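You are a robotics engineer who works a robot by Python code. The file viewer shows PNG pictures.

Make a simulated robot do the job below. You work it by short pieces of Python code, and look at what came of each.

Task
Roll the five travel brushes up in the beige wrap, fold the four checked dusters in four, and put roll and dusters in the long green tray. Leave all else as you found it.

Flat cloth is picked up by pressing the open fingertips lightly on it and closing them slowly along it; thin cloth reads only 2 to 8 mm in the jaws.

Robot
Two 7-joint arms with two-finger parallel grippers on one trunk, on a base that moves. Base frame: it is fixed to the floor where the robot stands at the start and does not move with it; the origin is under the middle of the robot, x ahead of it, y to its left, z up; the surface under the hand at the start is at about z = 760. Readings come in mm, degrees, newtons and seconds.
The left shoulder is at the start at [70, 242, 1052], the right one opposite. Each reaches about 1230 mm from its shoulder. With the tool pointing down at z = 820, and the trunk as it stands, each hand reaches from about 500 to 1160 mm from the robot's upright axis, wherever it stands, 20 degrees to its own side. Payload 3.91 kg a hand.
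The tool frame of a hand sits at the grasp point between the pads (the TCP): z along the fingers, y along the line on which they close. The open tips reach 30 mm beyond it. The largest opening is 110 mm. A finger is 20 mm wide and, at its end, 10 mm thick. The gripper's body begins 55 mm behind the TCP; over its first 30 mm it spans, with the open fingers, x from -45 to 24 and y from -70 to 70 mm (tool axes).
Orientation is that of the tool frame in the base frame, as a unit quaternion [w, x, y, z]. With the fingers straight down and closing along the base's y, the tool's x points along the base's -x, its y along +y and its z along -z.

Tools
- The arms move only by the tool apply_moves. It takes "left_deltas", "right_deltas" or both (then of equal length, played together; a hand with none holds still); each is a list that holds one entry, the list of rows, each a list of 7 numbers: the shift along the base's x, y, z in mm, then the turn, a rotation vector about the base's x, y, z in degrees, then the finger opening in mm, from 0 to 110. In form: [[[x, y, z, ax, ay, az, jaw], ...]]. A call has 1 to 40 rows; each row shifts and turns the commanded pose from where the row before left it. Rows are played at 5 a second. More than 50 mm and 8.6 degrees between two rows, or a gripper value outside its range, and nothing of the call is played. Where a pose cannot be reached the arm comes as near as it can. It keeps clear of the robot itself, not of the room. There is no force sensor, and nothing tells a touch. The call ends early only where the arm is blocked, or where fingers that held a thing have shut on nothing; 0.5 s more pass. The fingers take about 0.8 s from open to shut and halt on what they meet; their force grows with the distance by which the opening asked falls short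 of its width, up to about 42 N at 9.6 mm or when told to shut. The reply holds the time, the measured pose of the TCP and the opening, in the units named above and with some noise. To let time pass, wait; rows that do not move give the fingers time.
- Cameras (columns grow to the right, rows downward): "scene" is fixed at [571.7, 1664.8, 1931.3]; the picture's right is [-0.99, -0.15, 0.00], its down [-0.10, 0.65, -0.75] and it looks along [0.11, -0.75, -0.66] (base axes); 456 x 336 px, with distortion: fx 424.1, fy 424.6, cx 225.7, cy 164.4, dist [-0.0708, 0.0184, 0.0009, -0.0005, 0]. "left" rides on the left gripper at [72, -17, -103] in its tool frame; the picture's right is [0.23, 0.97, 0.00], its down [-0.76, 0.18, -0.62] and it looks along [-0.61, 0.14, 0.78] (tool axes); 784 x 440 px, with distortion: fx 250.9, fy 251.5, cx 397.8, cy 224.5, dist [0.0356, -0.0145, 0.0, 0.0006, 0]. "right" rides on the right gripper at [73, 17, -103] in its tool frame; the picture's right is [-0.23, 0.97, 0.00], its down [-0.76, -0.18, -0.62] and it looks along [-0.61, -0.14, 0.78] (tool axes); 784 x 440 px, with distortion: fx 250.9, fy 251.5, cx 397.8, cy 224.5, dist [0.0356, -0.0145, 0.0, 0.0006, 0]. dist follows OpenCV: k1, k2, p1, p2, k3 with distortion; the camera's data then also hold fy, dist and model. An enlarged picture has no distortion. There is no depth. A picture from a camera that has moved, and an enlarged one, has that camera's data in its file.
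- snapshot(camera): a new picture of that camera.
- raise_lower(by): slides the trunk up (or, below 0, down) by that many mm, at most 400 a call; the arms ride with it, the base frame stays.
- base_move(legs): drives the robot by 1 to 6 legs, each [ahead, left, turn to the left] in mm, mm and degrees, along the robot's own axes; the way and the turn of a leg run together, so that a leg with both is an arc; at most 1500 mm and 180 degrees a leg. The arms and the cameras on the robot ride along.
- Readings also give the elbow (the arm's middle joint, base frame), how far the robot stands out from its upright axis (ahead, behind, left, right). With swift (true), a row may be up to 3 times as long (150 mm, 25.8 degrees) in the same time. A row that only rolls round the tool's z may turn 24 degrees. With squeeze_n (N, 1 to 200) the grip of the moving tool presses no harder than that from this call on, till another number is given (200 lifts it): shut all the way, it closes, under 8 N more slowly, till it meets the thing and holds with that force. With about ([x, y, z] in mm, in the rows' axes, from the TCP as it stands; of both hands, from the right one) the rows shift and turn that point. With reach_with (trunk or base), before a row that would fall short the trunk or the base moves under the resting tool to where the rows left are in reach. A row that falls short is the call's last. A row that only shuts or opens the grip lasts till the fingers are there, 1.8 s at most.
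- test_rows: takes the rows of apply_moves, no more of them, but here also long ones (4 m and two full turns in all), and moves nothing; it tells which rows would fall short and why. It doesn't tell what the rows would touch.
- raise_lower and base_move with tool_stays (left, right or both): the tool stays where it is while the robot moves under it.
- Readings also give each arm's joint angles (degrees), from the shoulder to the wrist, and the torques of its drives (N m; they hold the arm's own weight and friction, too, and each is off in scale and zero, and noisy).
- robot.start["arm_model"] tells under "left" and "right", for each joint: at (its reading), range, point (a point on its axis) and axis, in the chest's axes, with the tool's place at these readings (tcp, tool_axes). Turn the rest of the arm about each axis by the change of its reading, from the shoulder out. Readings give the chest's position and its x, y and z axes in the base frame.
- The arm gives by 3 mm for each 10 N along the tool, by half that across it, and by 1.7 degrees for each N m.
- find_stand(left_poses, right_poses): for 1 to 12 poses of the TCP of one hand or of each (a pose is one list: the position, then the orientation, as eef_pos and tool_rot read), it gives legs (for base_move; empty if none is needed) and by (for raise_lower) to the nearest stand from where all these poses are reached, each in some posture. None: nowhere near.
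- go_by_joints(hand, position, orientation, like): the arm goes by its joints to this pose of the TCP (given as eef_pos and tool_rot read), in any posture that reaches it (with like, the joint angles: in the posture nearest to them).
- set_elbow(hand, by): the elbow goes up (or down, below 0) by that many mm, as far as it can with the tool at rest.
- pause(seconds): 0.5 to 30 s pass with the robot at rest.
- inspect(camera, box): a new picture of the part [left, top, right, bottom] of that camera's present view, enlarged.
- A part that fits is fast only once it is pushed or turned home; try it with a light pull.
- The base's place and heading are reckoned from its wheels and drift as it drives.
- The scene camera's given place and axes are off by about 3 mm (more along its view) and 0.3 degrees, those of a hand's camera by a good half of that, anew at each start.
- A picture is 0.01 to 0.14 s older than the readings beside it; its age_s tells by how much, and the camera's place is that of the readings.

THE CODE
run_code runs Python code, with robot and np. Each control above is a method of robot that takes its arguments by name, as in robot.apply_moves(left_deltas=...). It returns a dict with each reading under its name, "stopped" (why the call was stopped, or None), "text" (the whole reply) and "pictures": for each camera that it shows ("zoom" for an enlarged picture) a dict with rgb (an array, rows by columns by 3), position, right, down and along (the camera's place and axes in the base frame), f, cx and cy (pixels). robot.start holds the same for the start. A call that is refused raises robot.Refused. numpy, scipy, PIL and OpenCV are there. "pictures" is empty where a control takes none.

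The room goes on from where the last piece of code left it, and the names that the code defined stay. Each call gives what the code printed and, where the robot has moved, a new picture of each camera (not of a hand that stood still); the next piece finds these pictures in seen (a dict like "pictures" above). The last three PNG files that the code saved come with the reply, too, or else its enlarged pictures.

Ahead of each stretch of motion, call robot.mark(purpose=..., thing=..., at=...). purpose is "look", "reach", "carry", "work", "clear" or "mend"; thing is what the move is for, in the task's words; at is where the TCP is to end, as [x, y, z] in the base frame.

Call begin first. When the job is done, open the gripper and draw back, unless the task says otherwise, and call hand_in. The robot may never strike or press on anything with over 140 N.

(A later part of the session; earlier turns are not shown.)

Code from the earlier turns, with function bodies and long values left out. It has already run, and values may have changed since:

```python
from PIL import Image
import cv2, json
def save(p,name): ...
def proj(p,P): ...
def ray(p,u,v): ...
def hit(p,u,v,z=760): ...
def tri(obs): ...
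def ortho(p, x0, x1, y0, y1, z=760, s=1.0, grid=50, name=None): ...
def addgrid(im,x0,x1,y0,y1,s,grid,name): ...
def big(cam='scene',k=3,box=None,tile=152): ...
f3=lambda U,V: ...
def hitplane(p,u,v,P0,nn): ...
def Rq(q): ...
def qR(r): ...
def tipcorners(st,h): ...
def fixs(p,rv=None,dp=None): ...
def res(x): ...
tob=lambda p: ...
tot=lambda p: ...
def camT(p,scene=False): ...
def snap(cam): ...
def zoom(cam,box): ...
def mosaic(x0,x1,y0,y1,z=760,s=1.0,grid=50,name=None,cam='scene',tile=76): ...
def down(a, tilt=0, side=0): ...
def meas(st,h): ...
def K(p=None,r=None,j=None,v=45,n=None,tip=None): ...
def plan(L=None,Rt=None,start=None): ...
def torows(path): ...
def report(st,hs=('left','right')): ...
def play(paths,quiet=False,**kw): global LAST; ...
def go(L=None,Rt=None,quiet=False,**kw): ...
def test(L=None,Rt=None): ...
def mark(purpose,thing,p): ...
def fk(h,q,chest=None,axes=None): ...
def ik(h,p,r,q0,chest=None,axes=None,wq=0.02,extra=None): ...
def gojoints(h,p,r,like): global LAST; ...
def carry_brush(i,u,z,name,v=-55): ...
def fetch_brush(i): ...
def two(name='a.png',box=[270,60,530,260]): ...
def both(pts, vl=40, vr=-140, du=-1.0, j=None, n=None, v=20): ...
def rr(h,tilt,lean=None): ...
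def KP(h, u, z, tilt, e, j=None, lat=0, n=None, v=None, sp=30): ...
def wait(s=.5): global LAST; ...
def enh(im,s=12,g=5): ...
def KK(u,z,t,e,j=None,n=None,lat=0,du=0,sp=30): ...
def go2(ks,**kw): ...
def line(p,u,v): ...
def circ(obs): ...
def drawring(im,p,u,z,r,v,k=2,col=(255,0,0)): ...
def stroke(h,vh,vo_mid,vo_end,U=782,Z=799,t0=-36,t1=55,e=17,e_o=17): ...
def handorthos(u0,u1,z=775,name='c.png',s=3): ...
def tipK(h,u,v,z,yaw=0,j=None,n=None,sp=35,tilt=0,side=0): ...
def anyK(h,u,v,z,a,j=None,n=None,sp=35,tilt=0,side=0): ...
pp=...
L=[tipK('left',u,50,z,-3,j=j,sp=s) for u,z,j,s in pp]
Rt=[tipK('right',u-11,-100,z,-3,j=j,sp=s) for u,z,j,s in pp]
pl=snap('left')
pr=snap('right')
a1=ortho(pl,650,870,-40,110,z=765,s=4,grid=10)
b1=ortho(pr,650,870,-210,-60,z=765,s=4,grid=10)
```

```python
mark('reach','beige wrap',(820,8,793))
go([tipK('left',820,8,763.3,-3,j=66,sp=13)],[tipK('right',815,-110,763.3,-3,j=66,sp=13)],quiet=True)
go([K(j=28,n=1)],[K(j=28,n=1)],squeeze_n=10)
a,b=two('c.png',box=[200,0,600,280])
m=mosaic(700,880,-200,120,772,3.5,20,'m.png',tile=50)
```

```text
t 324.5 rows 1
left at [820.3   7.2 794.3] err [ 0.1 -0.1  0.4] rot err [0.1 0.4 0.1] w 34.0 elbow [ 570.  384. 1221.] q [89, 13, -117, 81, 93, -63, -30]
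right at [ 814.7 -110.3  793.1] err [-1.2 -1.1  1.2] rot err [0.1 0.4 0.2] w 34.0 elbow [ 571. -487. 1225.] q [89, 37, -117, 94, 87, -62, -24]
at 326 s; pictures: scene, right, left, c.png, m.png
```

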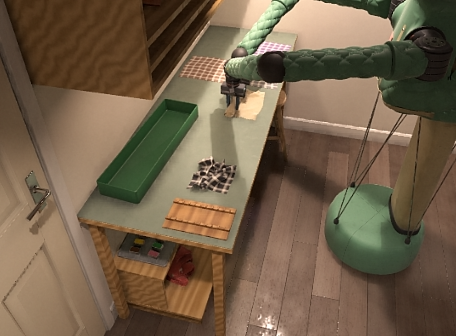

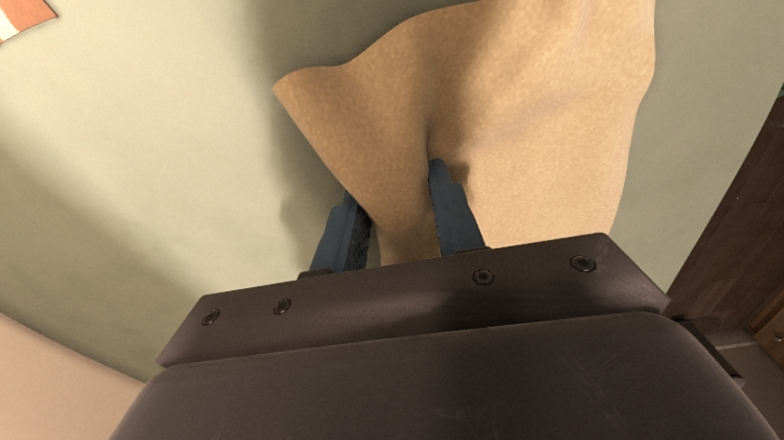

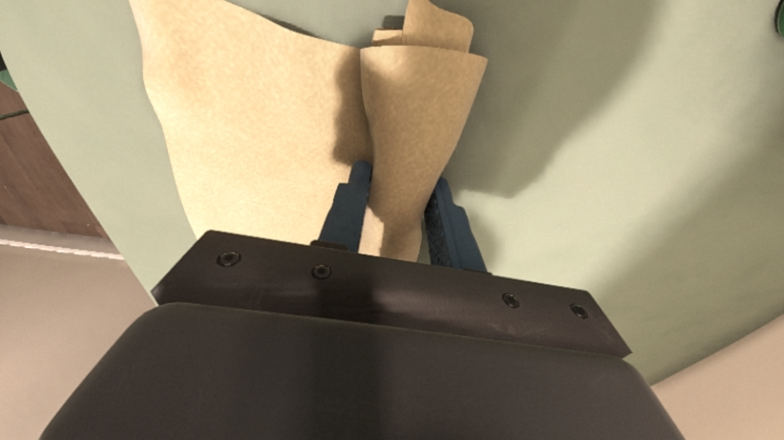

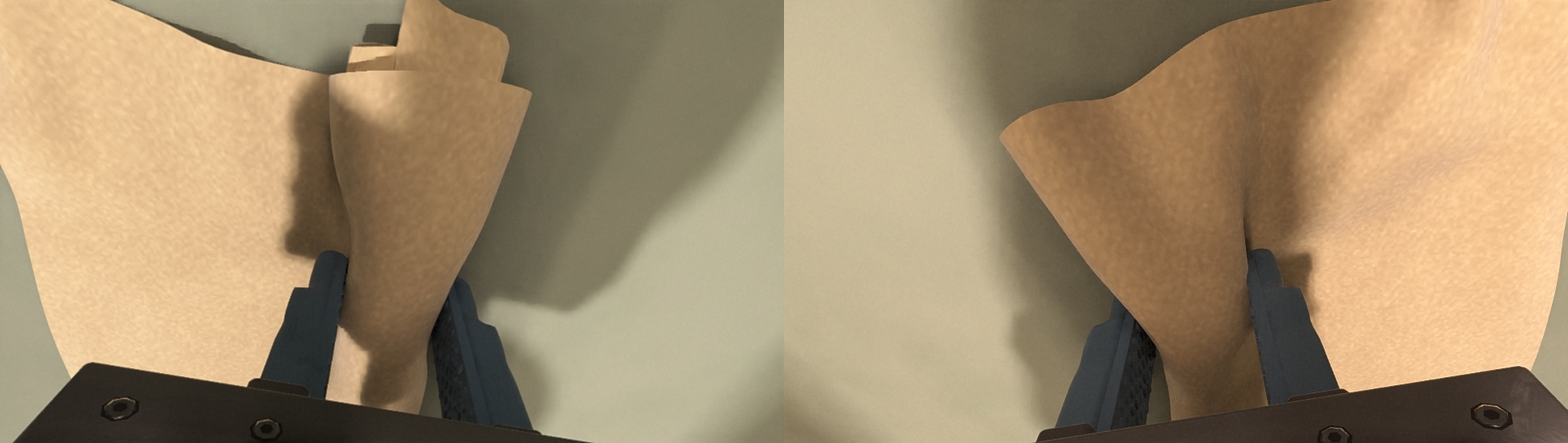

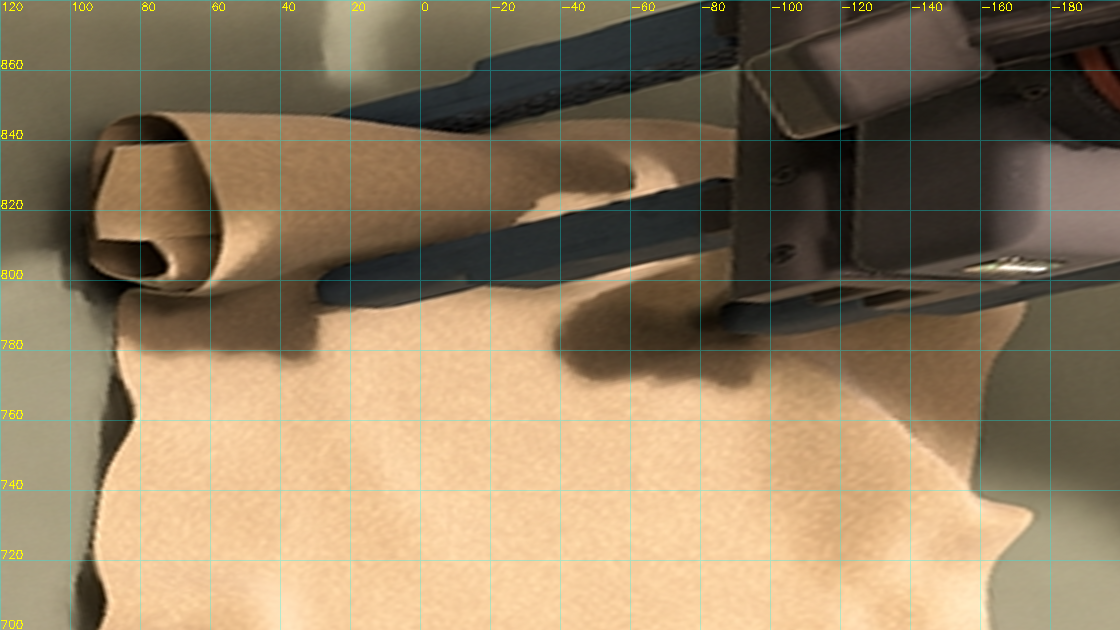

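```python
mark('work','beige wrap',(825,8,795))
pp=[(823,790,14),(850,850,24),(895,893,24),(903,885,12),(880,845,18),(848,805,16),(830,778,12),(825,765.5,6)]
L=[tipK('left',u,8,z,-3,sp=s) for u,z,s in pp]
Rt=[tipK('right',u-5,-110,z,-3,sp=s) for u,z,s in pp]
test(L,Rt)
go(L[:3],Rt[:3])
save(zoom('scene',[180,50,290,130]),'a.png')
go(L[3:],Rt[3:])
a,b=two('c.png',box=[200,0,600,280])
m=mosaic(760,980,-200,120,770,3.5,20,'m.png',tile=50)
```

```text
19 every row is in reach
t 327.7 rows 8
left at [895.7   7.3 923.7] err [0.5 0.  0.1] rot err [0.2 0.4 0.1] w 33.7 elbow [ 574.  371. 1278.] q [94, 11, -112, 73, 100, -71, -39]
right at [ 890.3 -110.5  923.5] err [-0.6 -1.3  1.9] rot err [0.1 0.4 0.3] w 33.7 elbow [ 577. -478. 1281.] q [95, 36, -112, 87, 95, -71, -32]
t 330.6 rows 12
left at [825.6   7.2 797.1] err [ 0.4 -0.1  1. ] rot err [-0.2 -0.   0.1] w 33.7 elbow [ 570.  384. 1221.] q [88, 13, -117, 80, 93, -63, -31]
right at [ 820.4 -110.6  795.2] err [-0.5 -1.4  1.1] rot err [0.2 0.3 0.3] w 33.7 elbow [ 571. -486. 1223.] q [88, 37, -116, 93, 87, -63, -25]
at 331 s; pictures: scene, right, left, a.png, c.png, m.png
```

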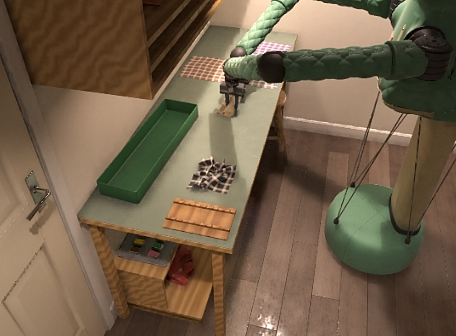

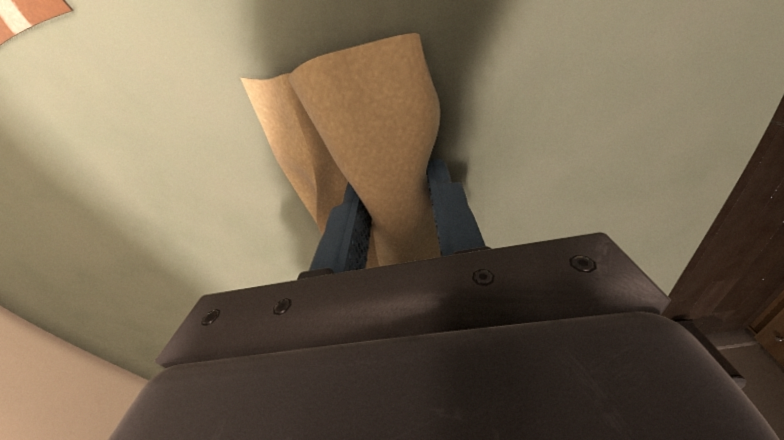

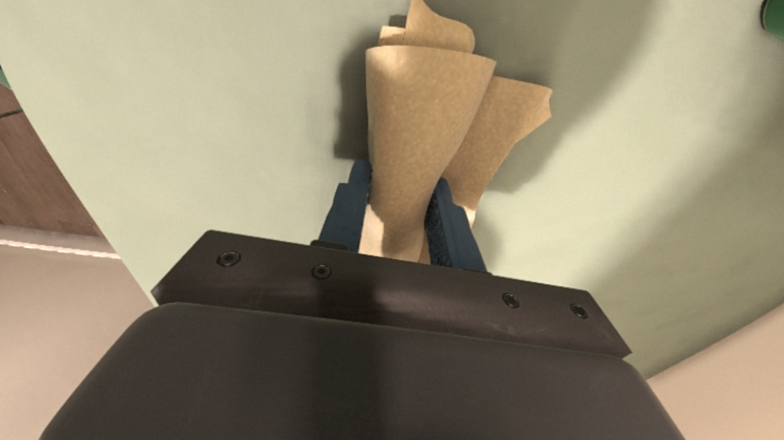

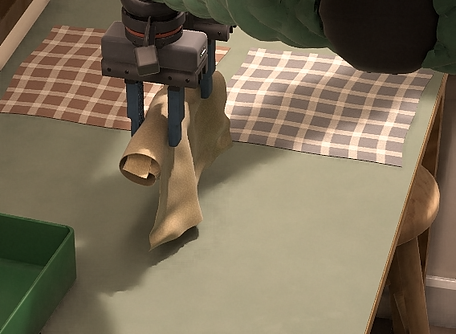

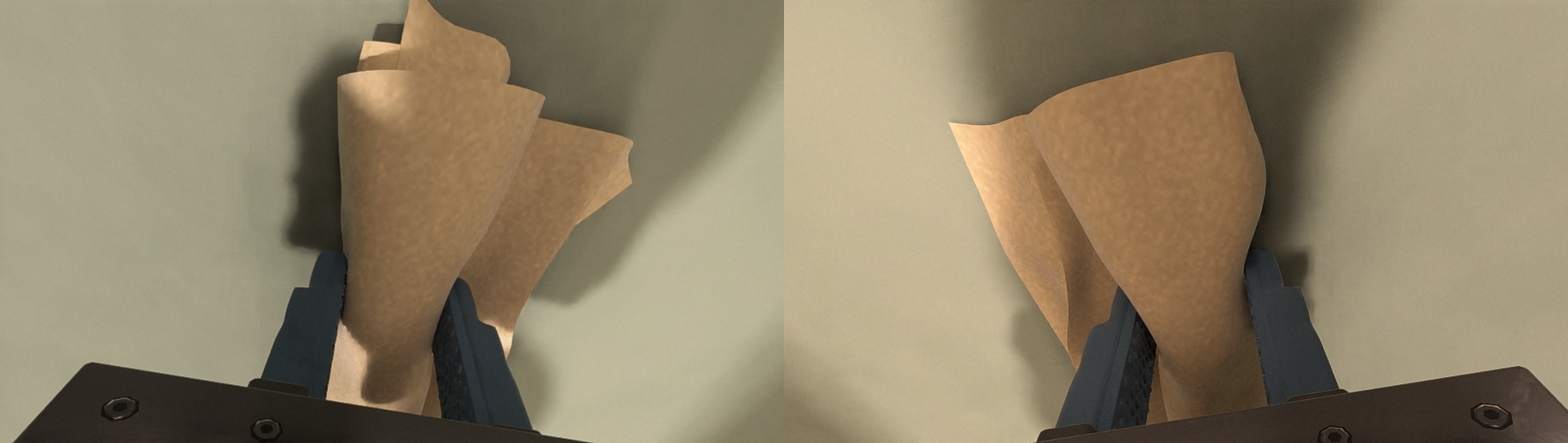

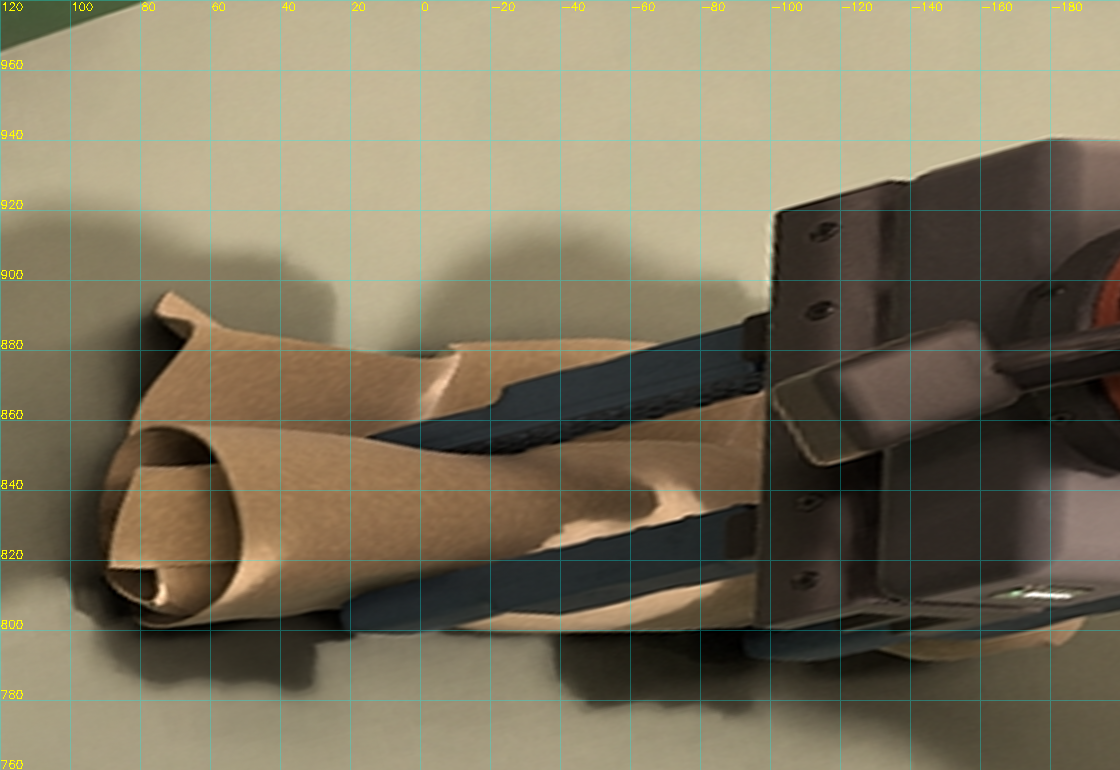

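```python
a=zoom('left',[420,50,580,250]); b=zoom('right',[220,50,380,250])
def en(p): 
    im=p['rgb'].astype(float); return np.clip((im-np.array([70,50,20]))*1.6,0,255).astype(np.uint8)
Image.fromarray(cv2.resize(np.hstack([en(a),en(b)]),None,fx=1.8,fy=1.8,interpolation=cv2.INTER_CUBIC)).save('a.png')
pl=snap('left');pr=snap('right')
a1=ortho(pl,780,920,-40,110,z=763,s=4.5,grid=10); b1=ortho(pr,780,920,-210,-60,z=763,s=4.5,grid=10)
Image.fromarray(np.hstack([a1,b1])).save('b.png')
s=snap('scene'); uv=proj(s,np.array([[850,30,770.]]))[0]
c=zoom('scene',[uv[0]-24,uv[1]-20,uv[0]+24,uv[1]+16]); Image.fromarray(cv2.resize(en(c),None,fx=2.2,fy=2.2,interpolation=cv2.INTER_CUBIC)).save('c.png')
```

```text
at 331 s; pictures: b.png, c.png
```

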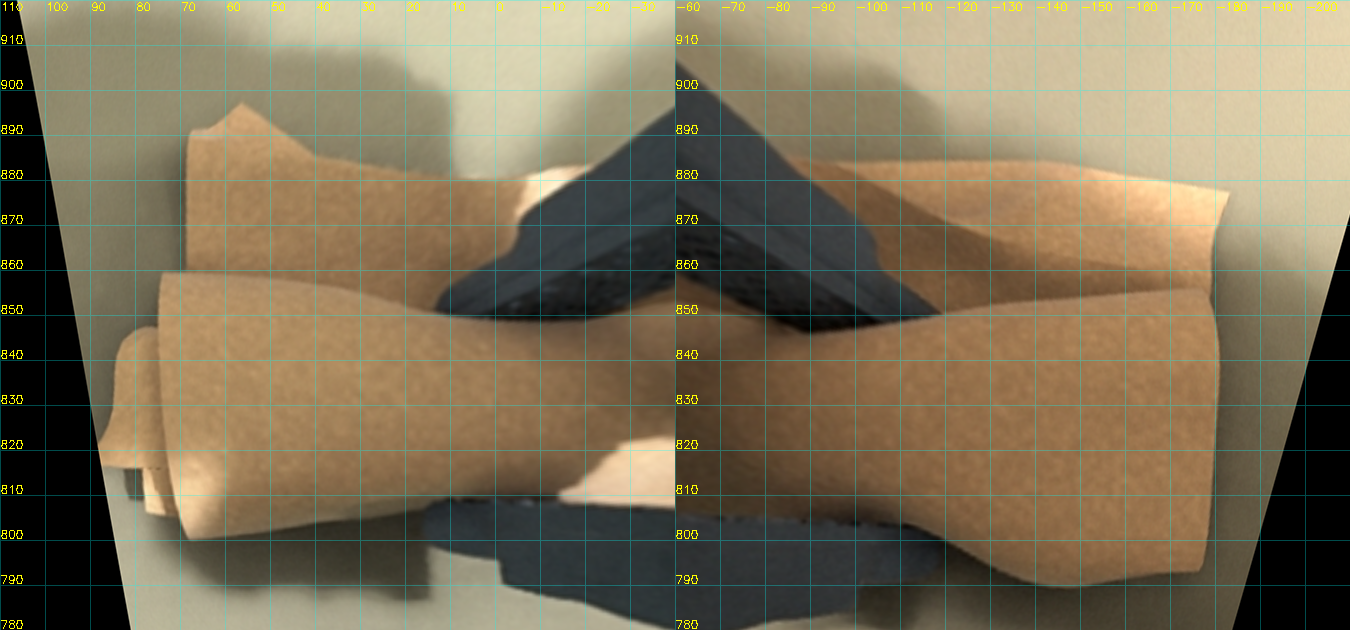

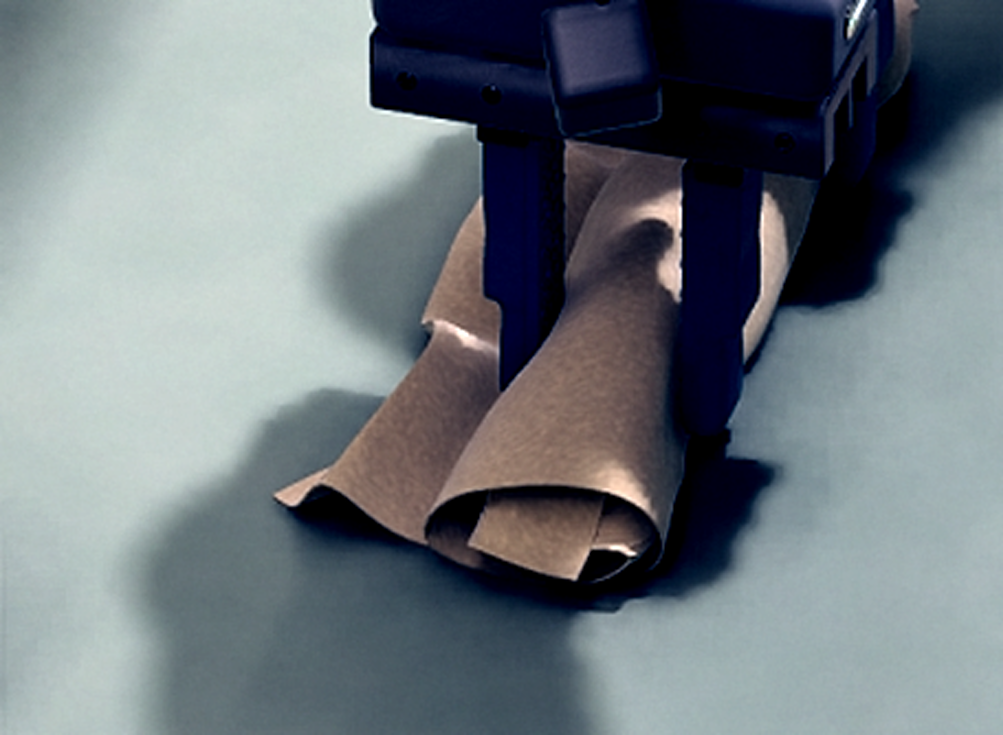

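```python
mark('mend','beige wrap',(885,8,900))
pp=[(832,790,14),(875,850,22),(885,872,14)]
L=[tipK('left',u,8,z,-3,sp=s) for u,z,s in pp]
Rt=[tipK('right',u-5,-110,z,-3,sp=s) for u,z,s in pp]
go(L,Rt)
s=snap('scene'); uv=proj(s,np.array([[870,-30,820.]]))[0]
c=zoom('scene',[uv[0]-36,uv[1]-26,uv[0]+36,uv[1]+28]); Image.fromarray(cv2.resize(c['rgb'],None,fx=2.2,fy=2.2,interpolation=cv2.INTER_CUBIC)).save('c.png')
a,b=two('a.png',box=[280,30,600,280])
```

```text
t 332.7 rows 7
left at [884.6   7.7 902.7] err [-0.6  0.4  0.1] rot err [-0.2 -0.  -0. ] w 33.7 elbow [ 573.  375. 1272.] q [93, 12, -113, 75, 99, -69, -37]
right at [ 879.7 -110.2  902.2] err [-1.2 -1.   1.6] rot err [0.1 0.4 0.3] w 33.7 elbow [ 576. -479. 1275.] q [94, 36, -113, 88, 94, -69, -31]
at 333 s; pictures: scene, right, left, c.png, a.png
```

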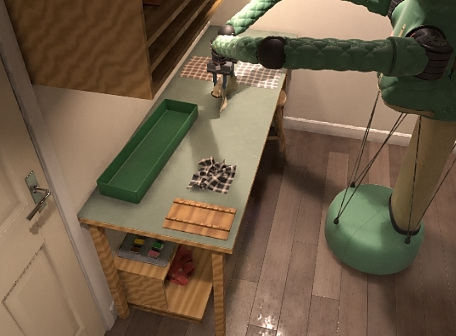

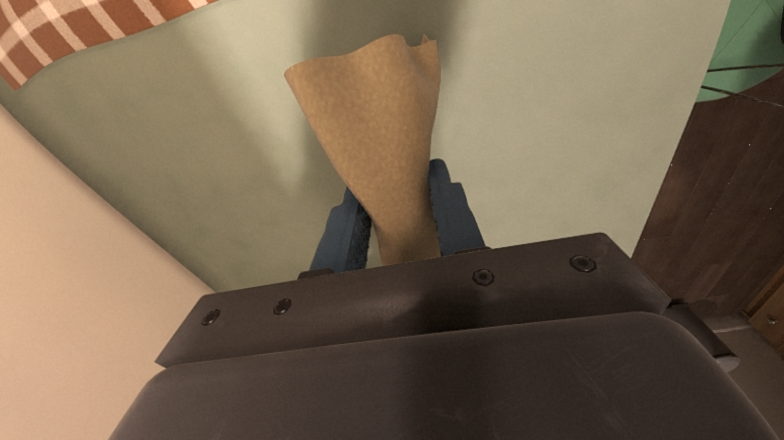

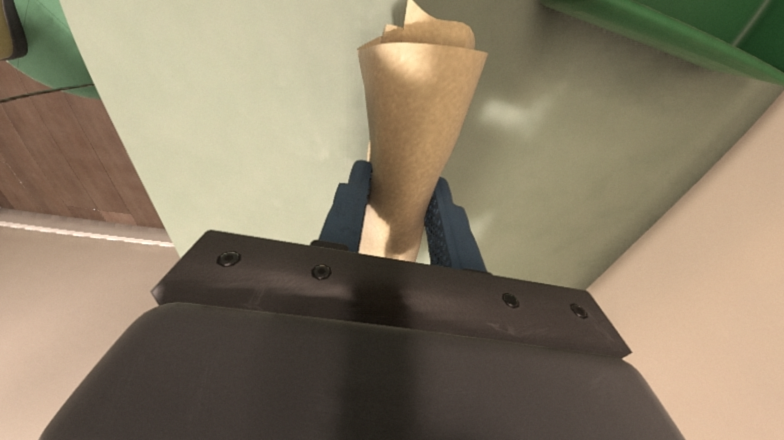

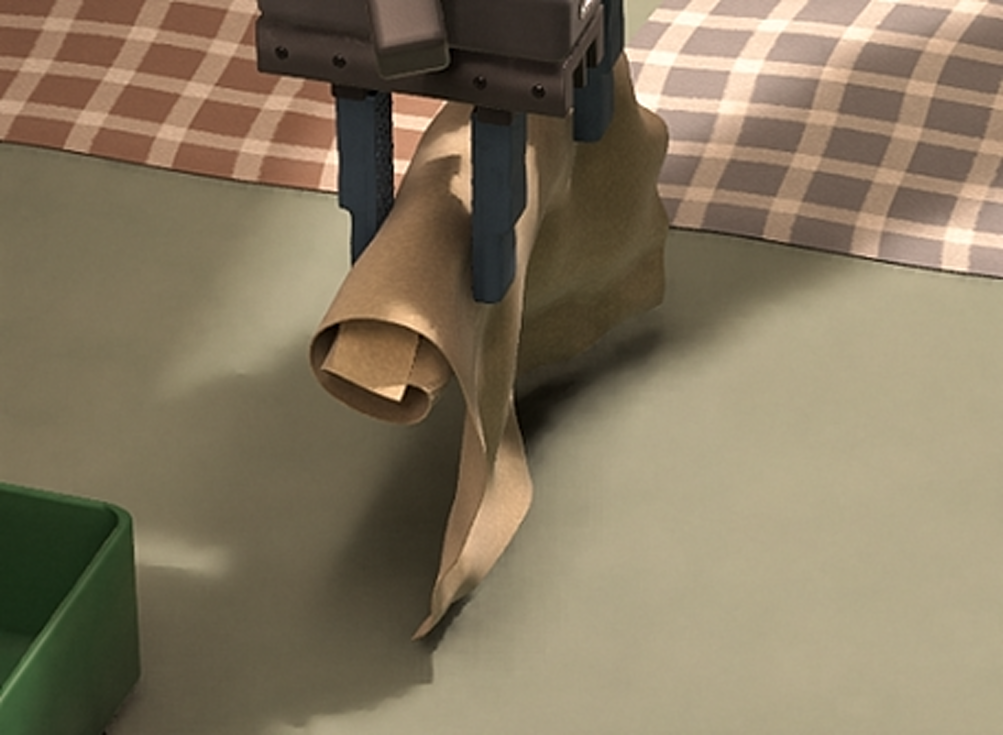

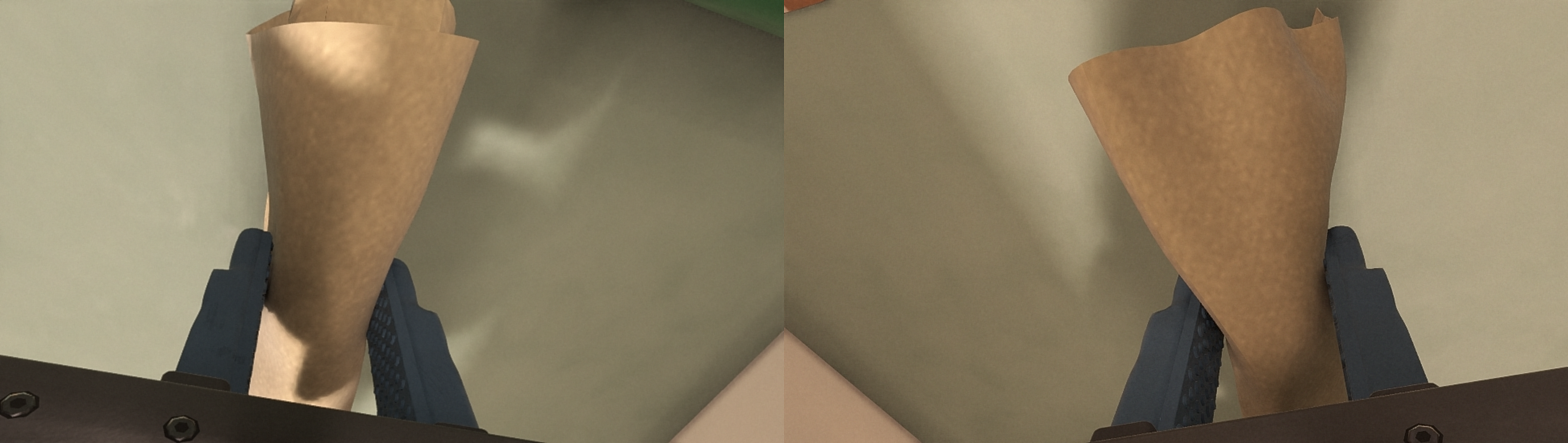

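```python
mark('work','beige wrap',(735,8,796))
pp=[(848,866,12),(805,845,16),(768,810,16),(742,777,12),(735,765.5,6)]
L=[tipK('left',u,8,z,-3,sp=s) for u,z,s in pp]
Rt=[tipK('right',u-5,-110,z,-3,sp=s) for u,z,s in pp]
test(L,Rt)
go(L,Rt)
pl=snap('left');pr=snap('right')
a1=ortho(pl,690,860,-40,110,z=763,s=4.5,grid=10); b1=ortho(pr,690,860,-210,-60,z=763,s=4.5,grid=10)
Image.fromarray(np.hstack([a1,b1])).save('b.png')
m=mosaic(680,880,-200,120,765,3.5,20,'m.png',tile=50)
```

```text
16 every row is in reach
t 336.7 rows 16
left at [734.8   7.  797.1] err [-0.4 -0.3  1. ] rot err [-0.2 -0.   0.1] w 33.7 elbow [ 562.  415. 1238.] q [91, 16, -119, 94, 88, -61, -19]
right at [ 729.7 -110.7  796. ] err [-1.2 -1.5  1.9] rot err [0.2 0.3 0.2] w 33.7 elbow [ 554. -518. 1232.] q [90, 40, -119, 106, 81, -62, -14]
at 337 s; pictures: scene, right, left, b.png, m.png
```

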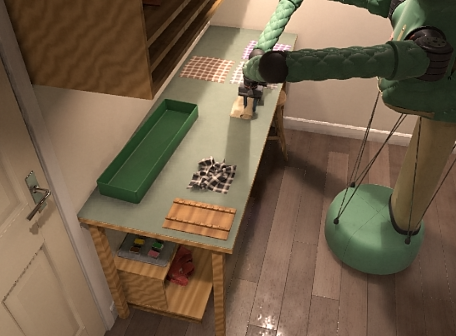

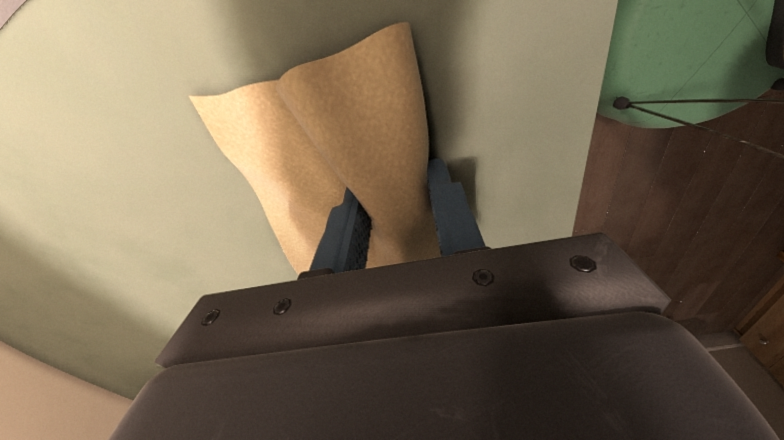

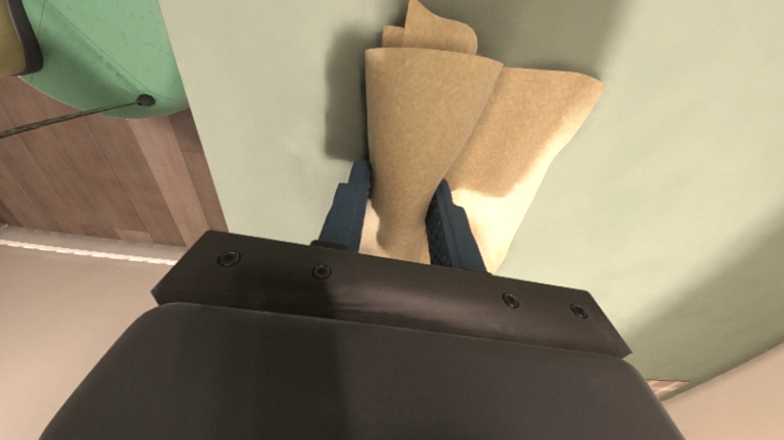

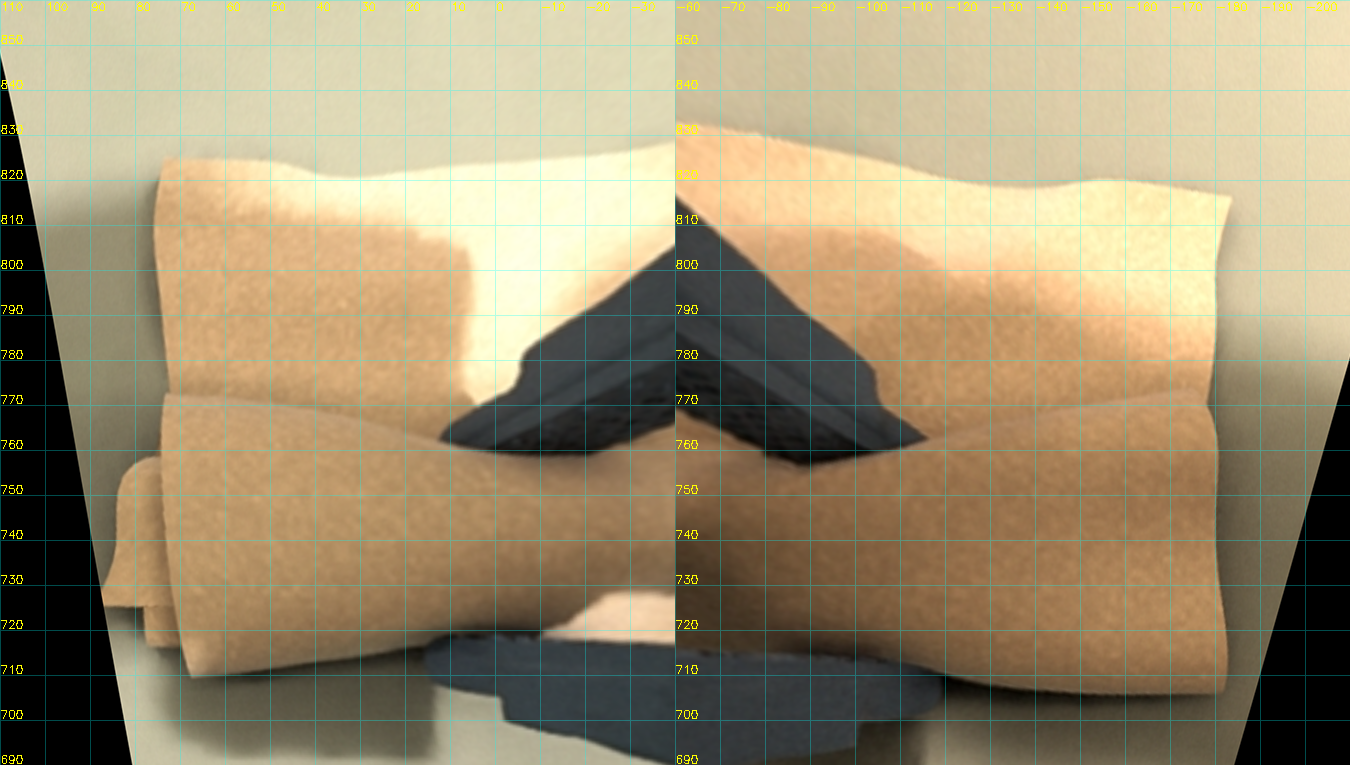

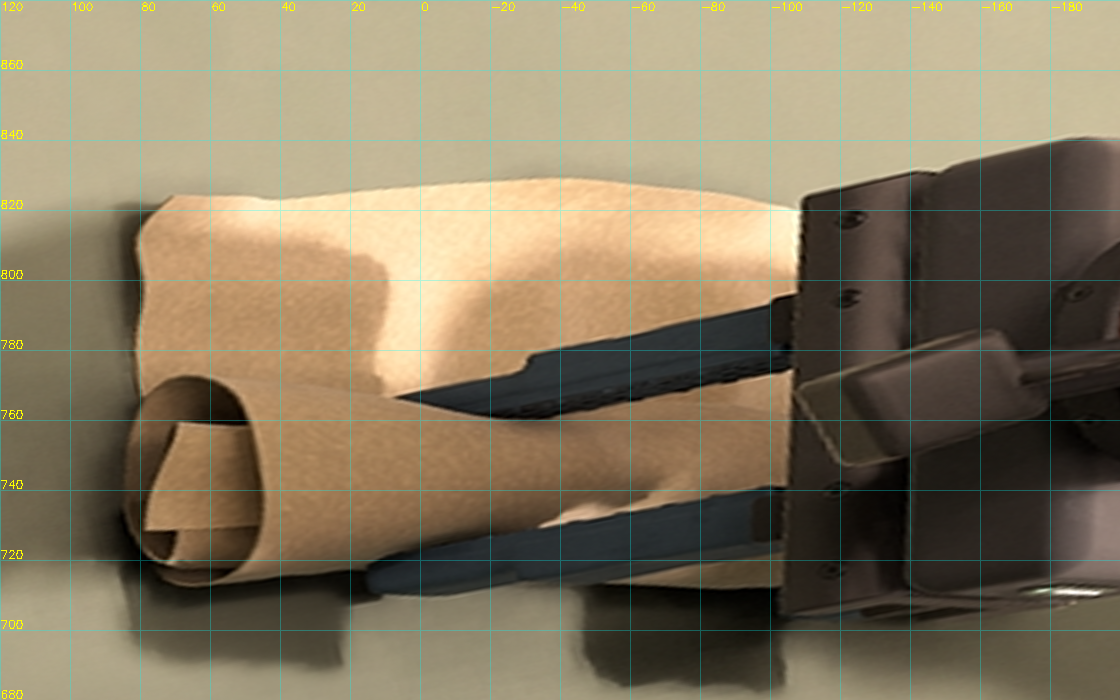

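```python
def PK(h,u,zc,t,e,j=None,n=None,sp=12,yaw=-3,v=None,lat=0):
    tt=np.radians(t); d=np.array([-np.sin(tt),-np.cos(tt)]); l=np.array([np.cos(tt),-np.sin(tt)]); q=np.array([u,zc])+e*d+lat*l
    return tipK(h,q[0],v,q[1],yaw,j=j,n=n,sp=sp,tilt=t)
def PP(u,zc,t,e,j=None,n=None,sp=12,lat=0,du=-5,vl=8,vr=-110): return PK('left',u,zc,t,e,j,n,sp,v=vl,lat=lat),PK('right',u+du,zc,t,e,j,n,sp,v=vr,lat=lat)
mark('work','beige wrap',(815,8,815))
ks=[PP(735+17*np.radians(t),max(778.5,763+12*np.cos(np.radians(t))+27*np.sin(np.radians(t))),t,12) for t in (12,24,36)]
test([k[0] for k in ks],[k[1] for k in ks]); go2(ks)
# follow through: tips' middle at z = 763 + (w/2+10) sin t
def TT(u,z,t,j=None,n=None,sp=10,du=-5,vl=8,vr=-110): return tipK('left',u,vl,z,-3,j=j,n=n,sp=sp,tilt=t),tipK('right',u+du,vr,z,-3,j=j,n=n,sp=sp,tilt=t)
ks=[TT(744,781,35,j=41,n=2),TT(775,779.5,31,j=44,sp=8),TT(800,779,28,j=46,sp=10),TT(812,805,15,j=56,sp=18)]
go2(ks,squeeze_n=200)
pl=snap('left');pr=snap('right')
a1=ortho(pl,690,860,-40,110,z=770,s=4.5,grid=10); b1=ortho(pr,690,860,-210,-60,z=770,s=4.5,grid=10)
Image.fromarray(np.hstack([a1,b1])).save('b.png')
m=mosaic(680,880,-200,120,770,3.5,20,'m.png',tile=50)
```

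```text
5 every row is in reach
t 338.1 rows 5
left at [756.3   8.2 804.1] err [-0.2  0.9  0.4] rot err [0.2 0.2 0.1] w 33.7 elbow [ 570.  365. 1174.] q [83, 11, -112, 71, 120, -88, -44]
right at [ 751.4 -110.2  803.8] err [-0.8 -1.   2.1] rot err [0.3 0.5 0. ] w 33.7 elbow [ 580. -463. 1195.] q [85, 34, -114, 84, 118, -85, -38]
t 340.6 rows 10
left at [819.8   7.  835.3] err [-0.2 -0.3  0.7] rot err [0.2 0.3 0. ] w 55.8 elbow [ 574.  371. 1221.] q [88, 11, -113, 74, 108, -76, -40]
right at [ 813.9 -109.9  834.9] err [-1.8 -0.7  2.3] rot err [0.2 0.4 0.2] w 55.8 elbow [ 579. -474. 1234.] q [90, 35, -114, 88, 104, -74, -34]
at 341 s; pictures: scene, right, left, b.png, m.png
```

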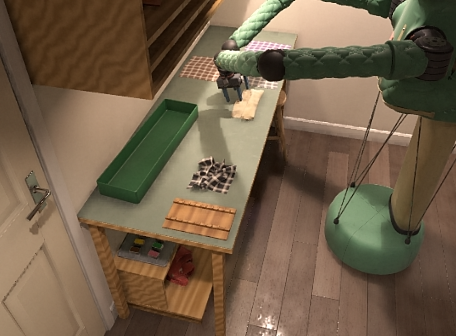

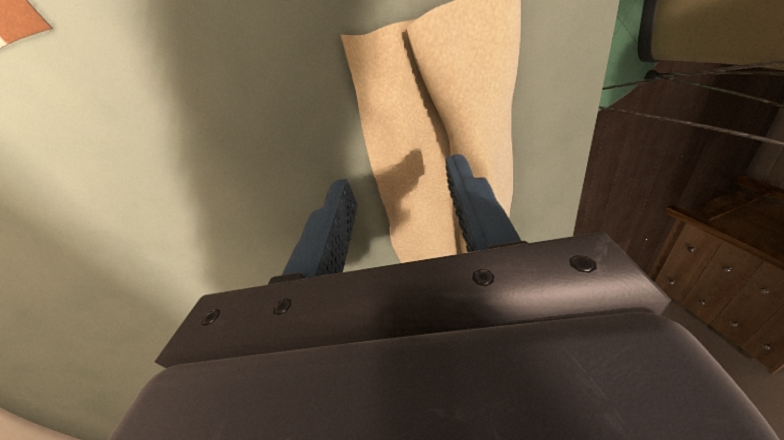

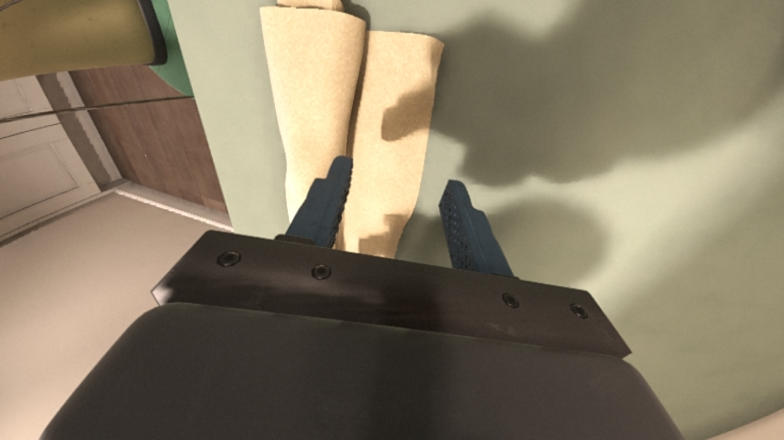

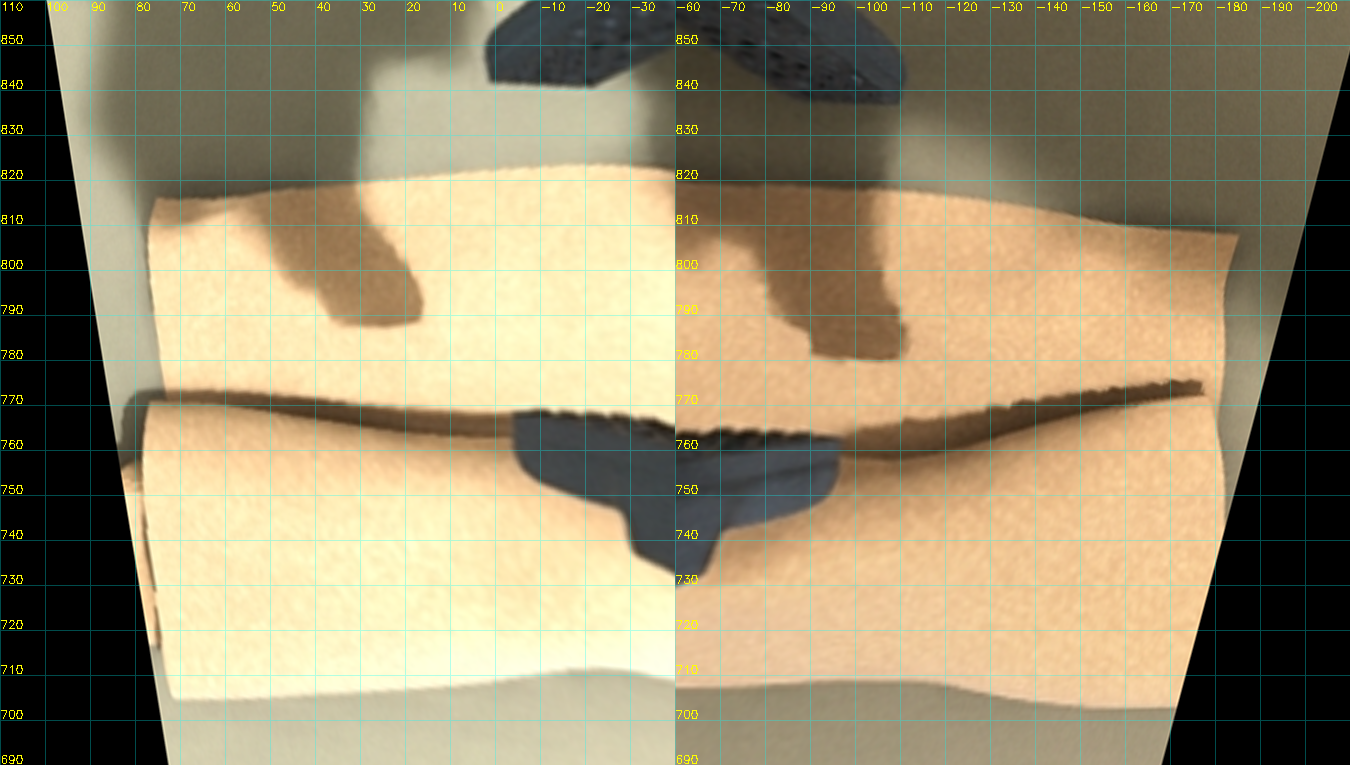

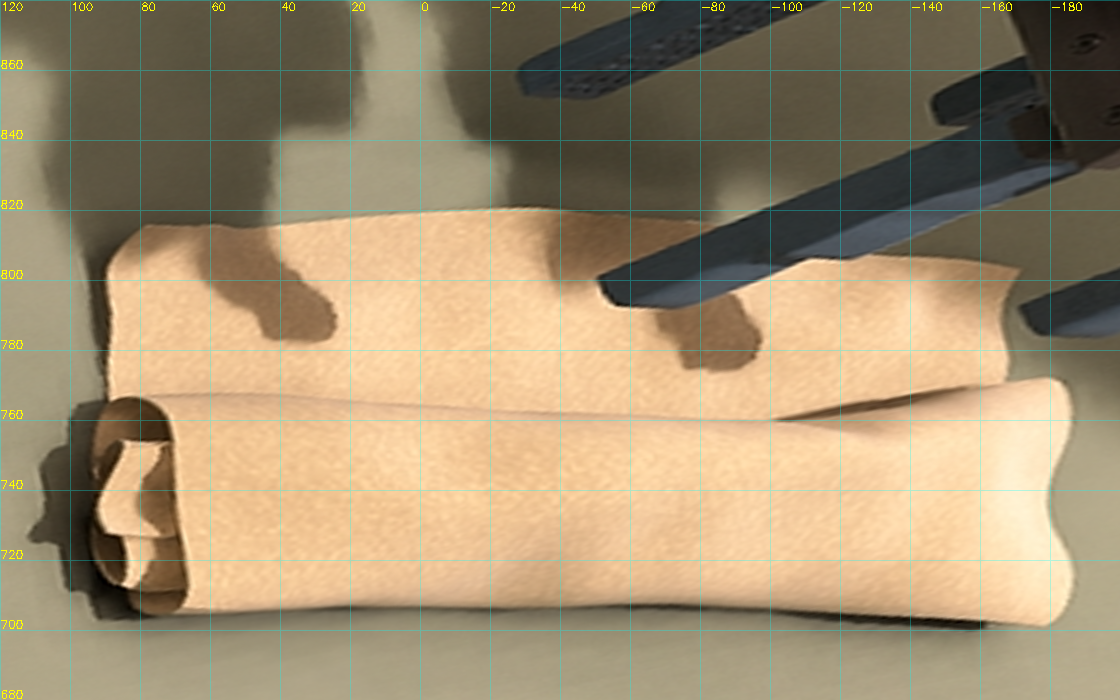

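```python
mark('reach','beige wrap',(715,63,797))
go([tipK('left',760,45,810,-2,j=40),tipK('left',716,63,792,-1,j=30,sp=25)],[tipK('right',755,-145,810,-2,j=40),tipK('right',712,-164,792,-1,j=30,sp=25)])
pl=snap('left');pr=snap('right')
a1=ortho(pl,680,840,10,120,z=772,s=5,grid=10); b1=ortho(pr,680,840,-220,-110,z=772,s=5,grid=10)
Image.fromarray(np.hstack([a1,b1])).save('b.png')
a,b=two('a.png',box=[300,100,540,280])
m=mosaic(680,860,-200,120,770,3.5,20,'m.png',tile=50)
```

```text
t 342.0 rows 5
left at [715.6  62.2 822.8] err [-0.6 -0.1  0.2] rot err [ 0.1 -0.2 -0.2] w 30.3 elbow [ 544.  464. 1272.] q [95, 22, -122, 101, 88, -60, -18]
right at [ 711.3 -164.4  823.3] err [-1.6 -1.2  2.7] rot err [0.3 0.  0.1] w 29.6 elbow [ 519. -569. 1254.] q [93, 47, -121, 111, 81, -62, -18]
at 342 s; pictures: scene, right, left, b.png, a.png, m.png
```

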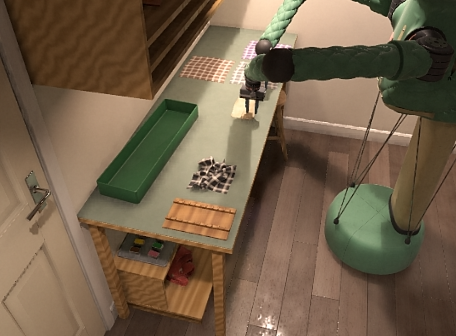

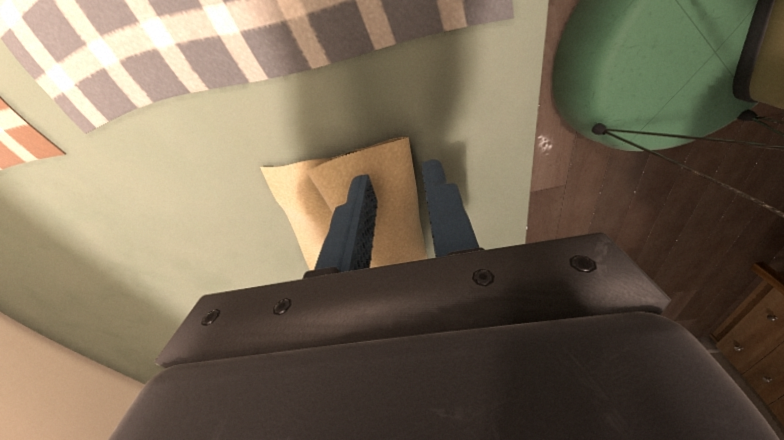

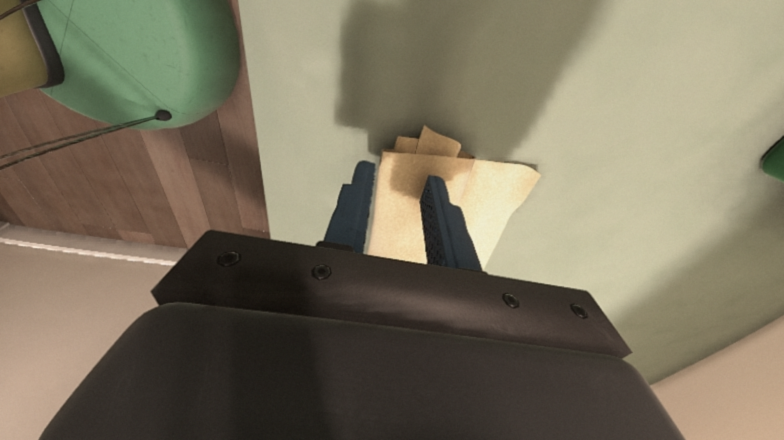

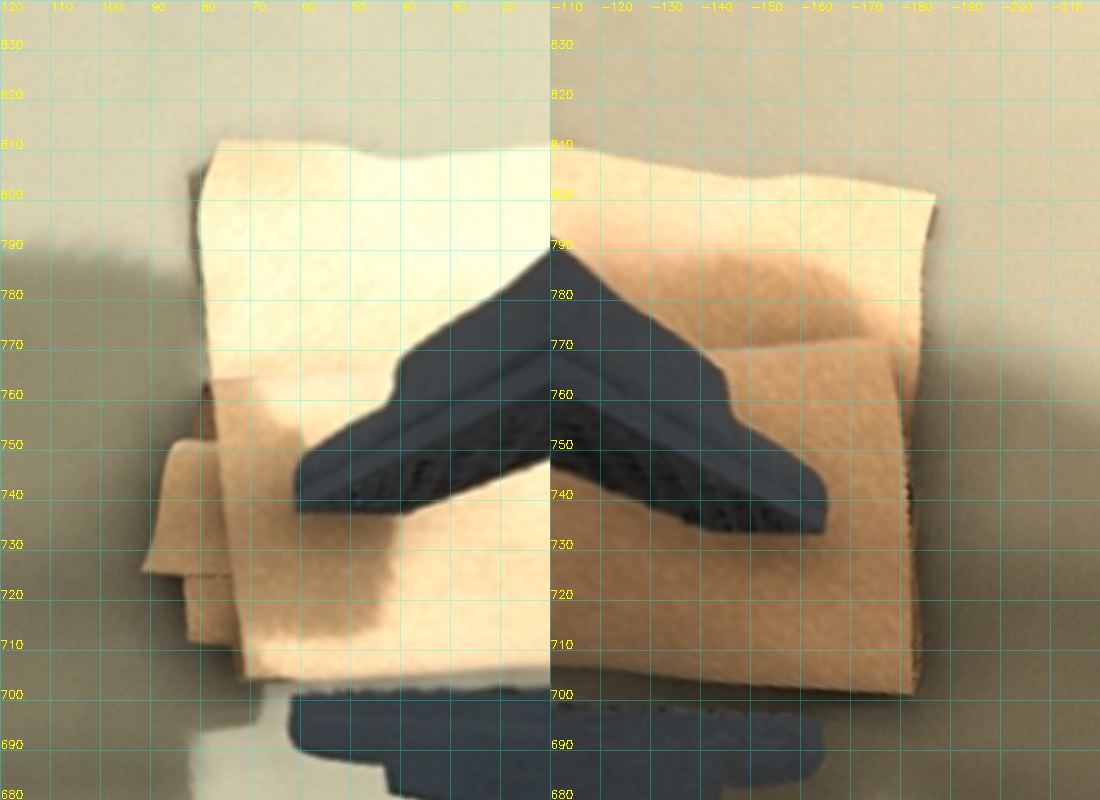

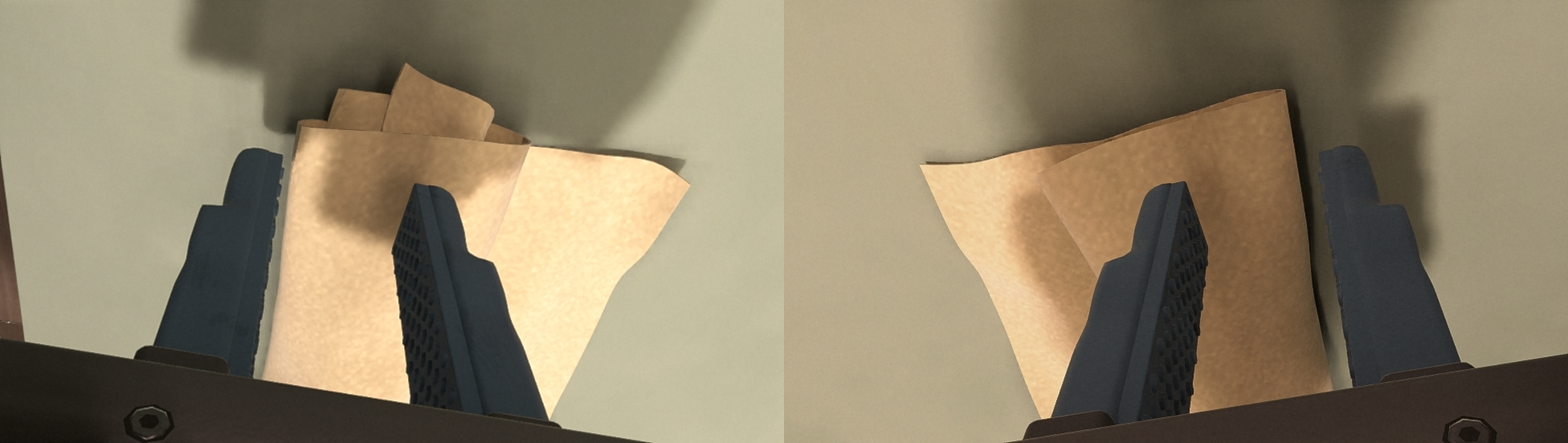

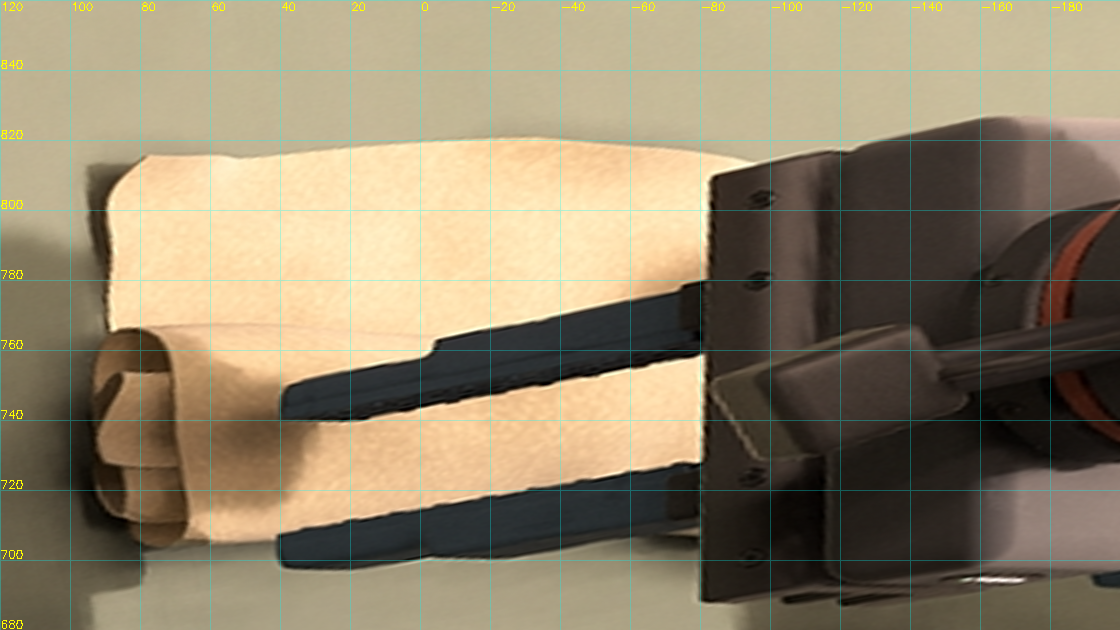

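```python
mark('reach','beige wrap',(716,62,796))
go([tipK('left',715.5,62,766,-1,j=30,sp=8)],[tipK('right',712.5,-166,765.5,-1,j=30,sp=8)],quiet=True)
go([tipK('left',716,62,766,-1,j=2.4,n=7)],[tipK('right',713,-166,765.5,-1,j=2.4,n=7)])
a,b=two('a.png',box=[300,100,540,280])
m=mosaic(680,860,-200,120,770,3.5,20,'m.png',tile=50)
```

```text
t 364.8 rows 7
left at [715.8  60.8 797.3] err [-0.4 -0.5  0.7] rot err [ 0.   0.  -0.1] w 3.1 elbow [ 546.  459. 1254.] q [92, 21, -122, 99, 86, -59, -18]
right at [ 712.4 -166.   796.1] err [-1.5 -0.8  2. ] rot err [0.2 0.2 0.1] w 3.4 elbow [ 524. -563. 1242.] q [91, 46, -121, 109, 80, -61, -18]
at 365 s; pictures: scene, right, left, a.png, m.png
```

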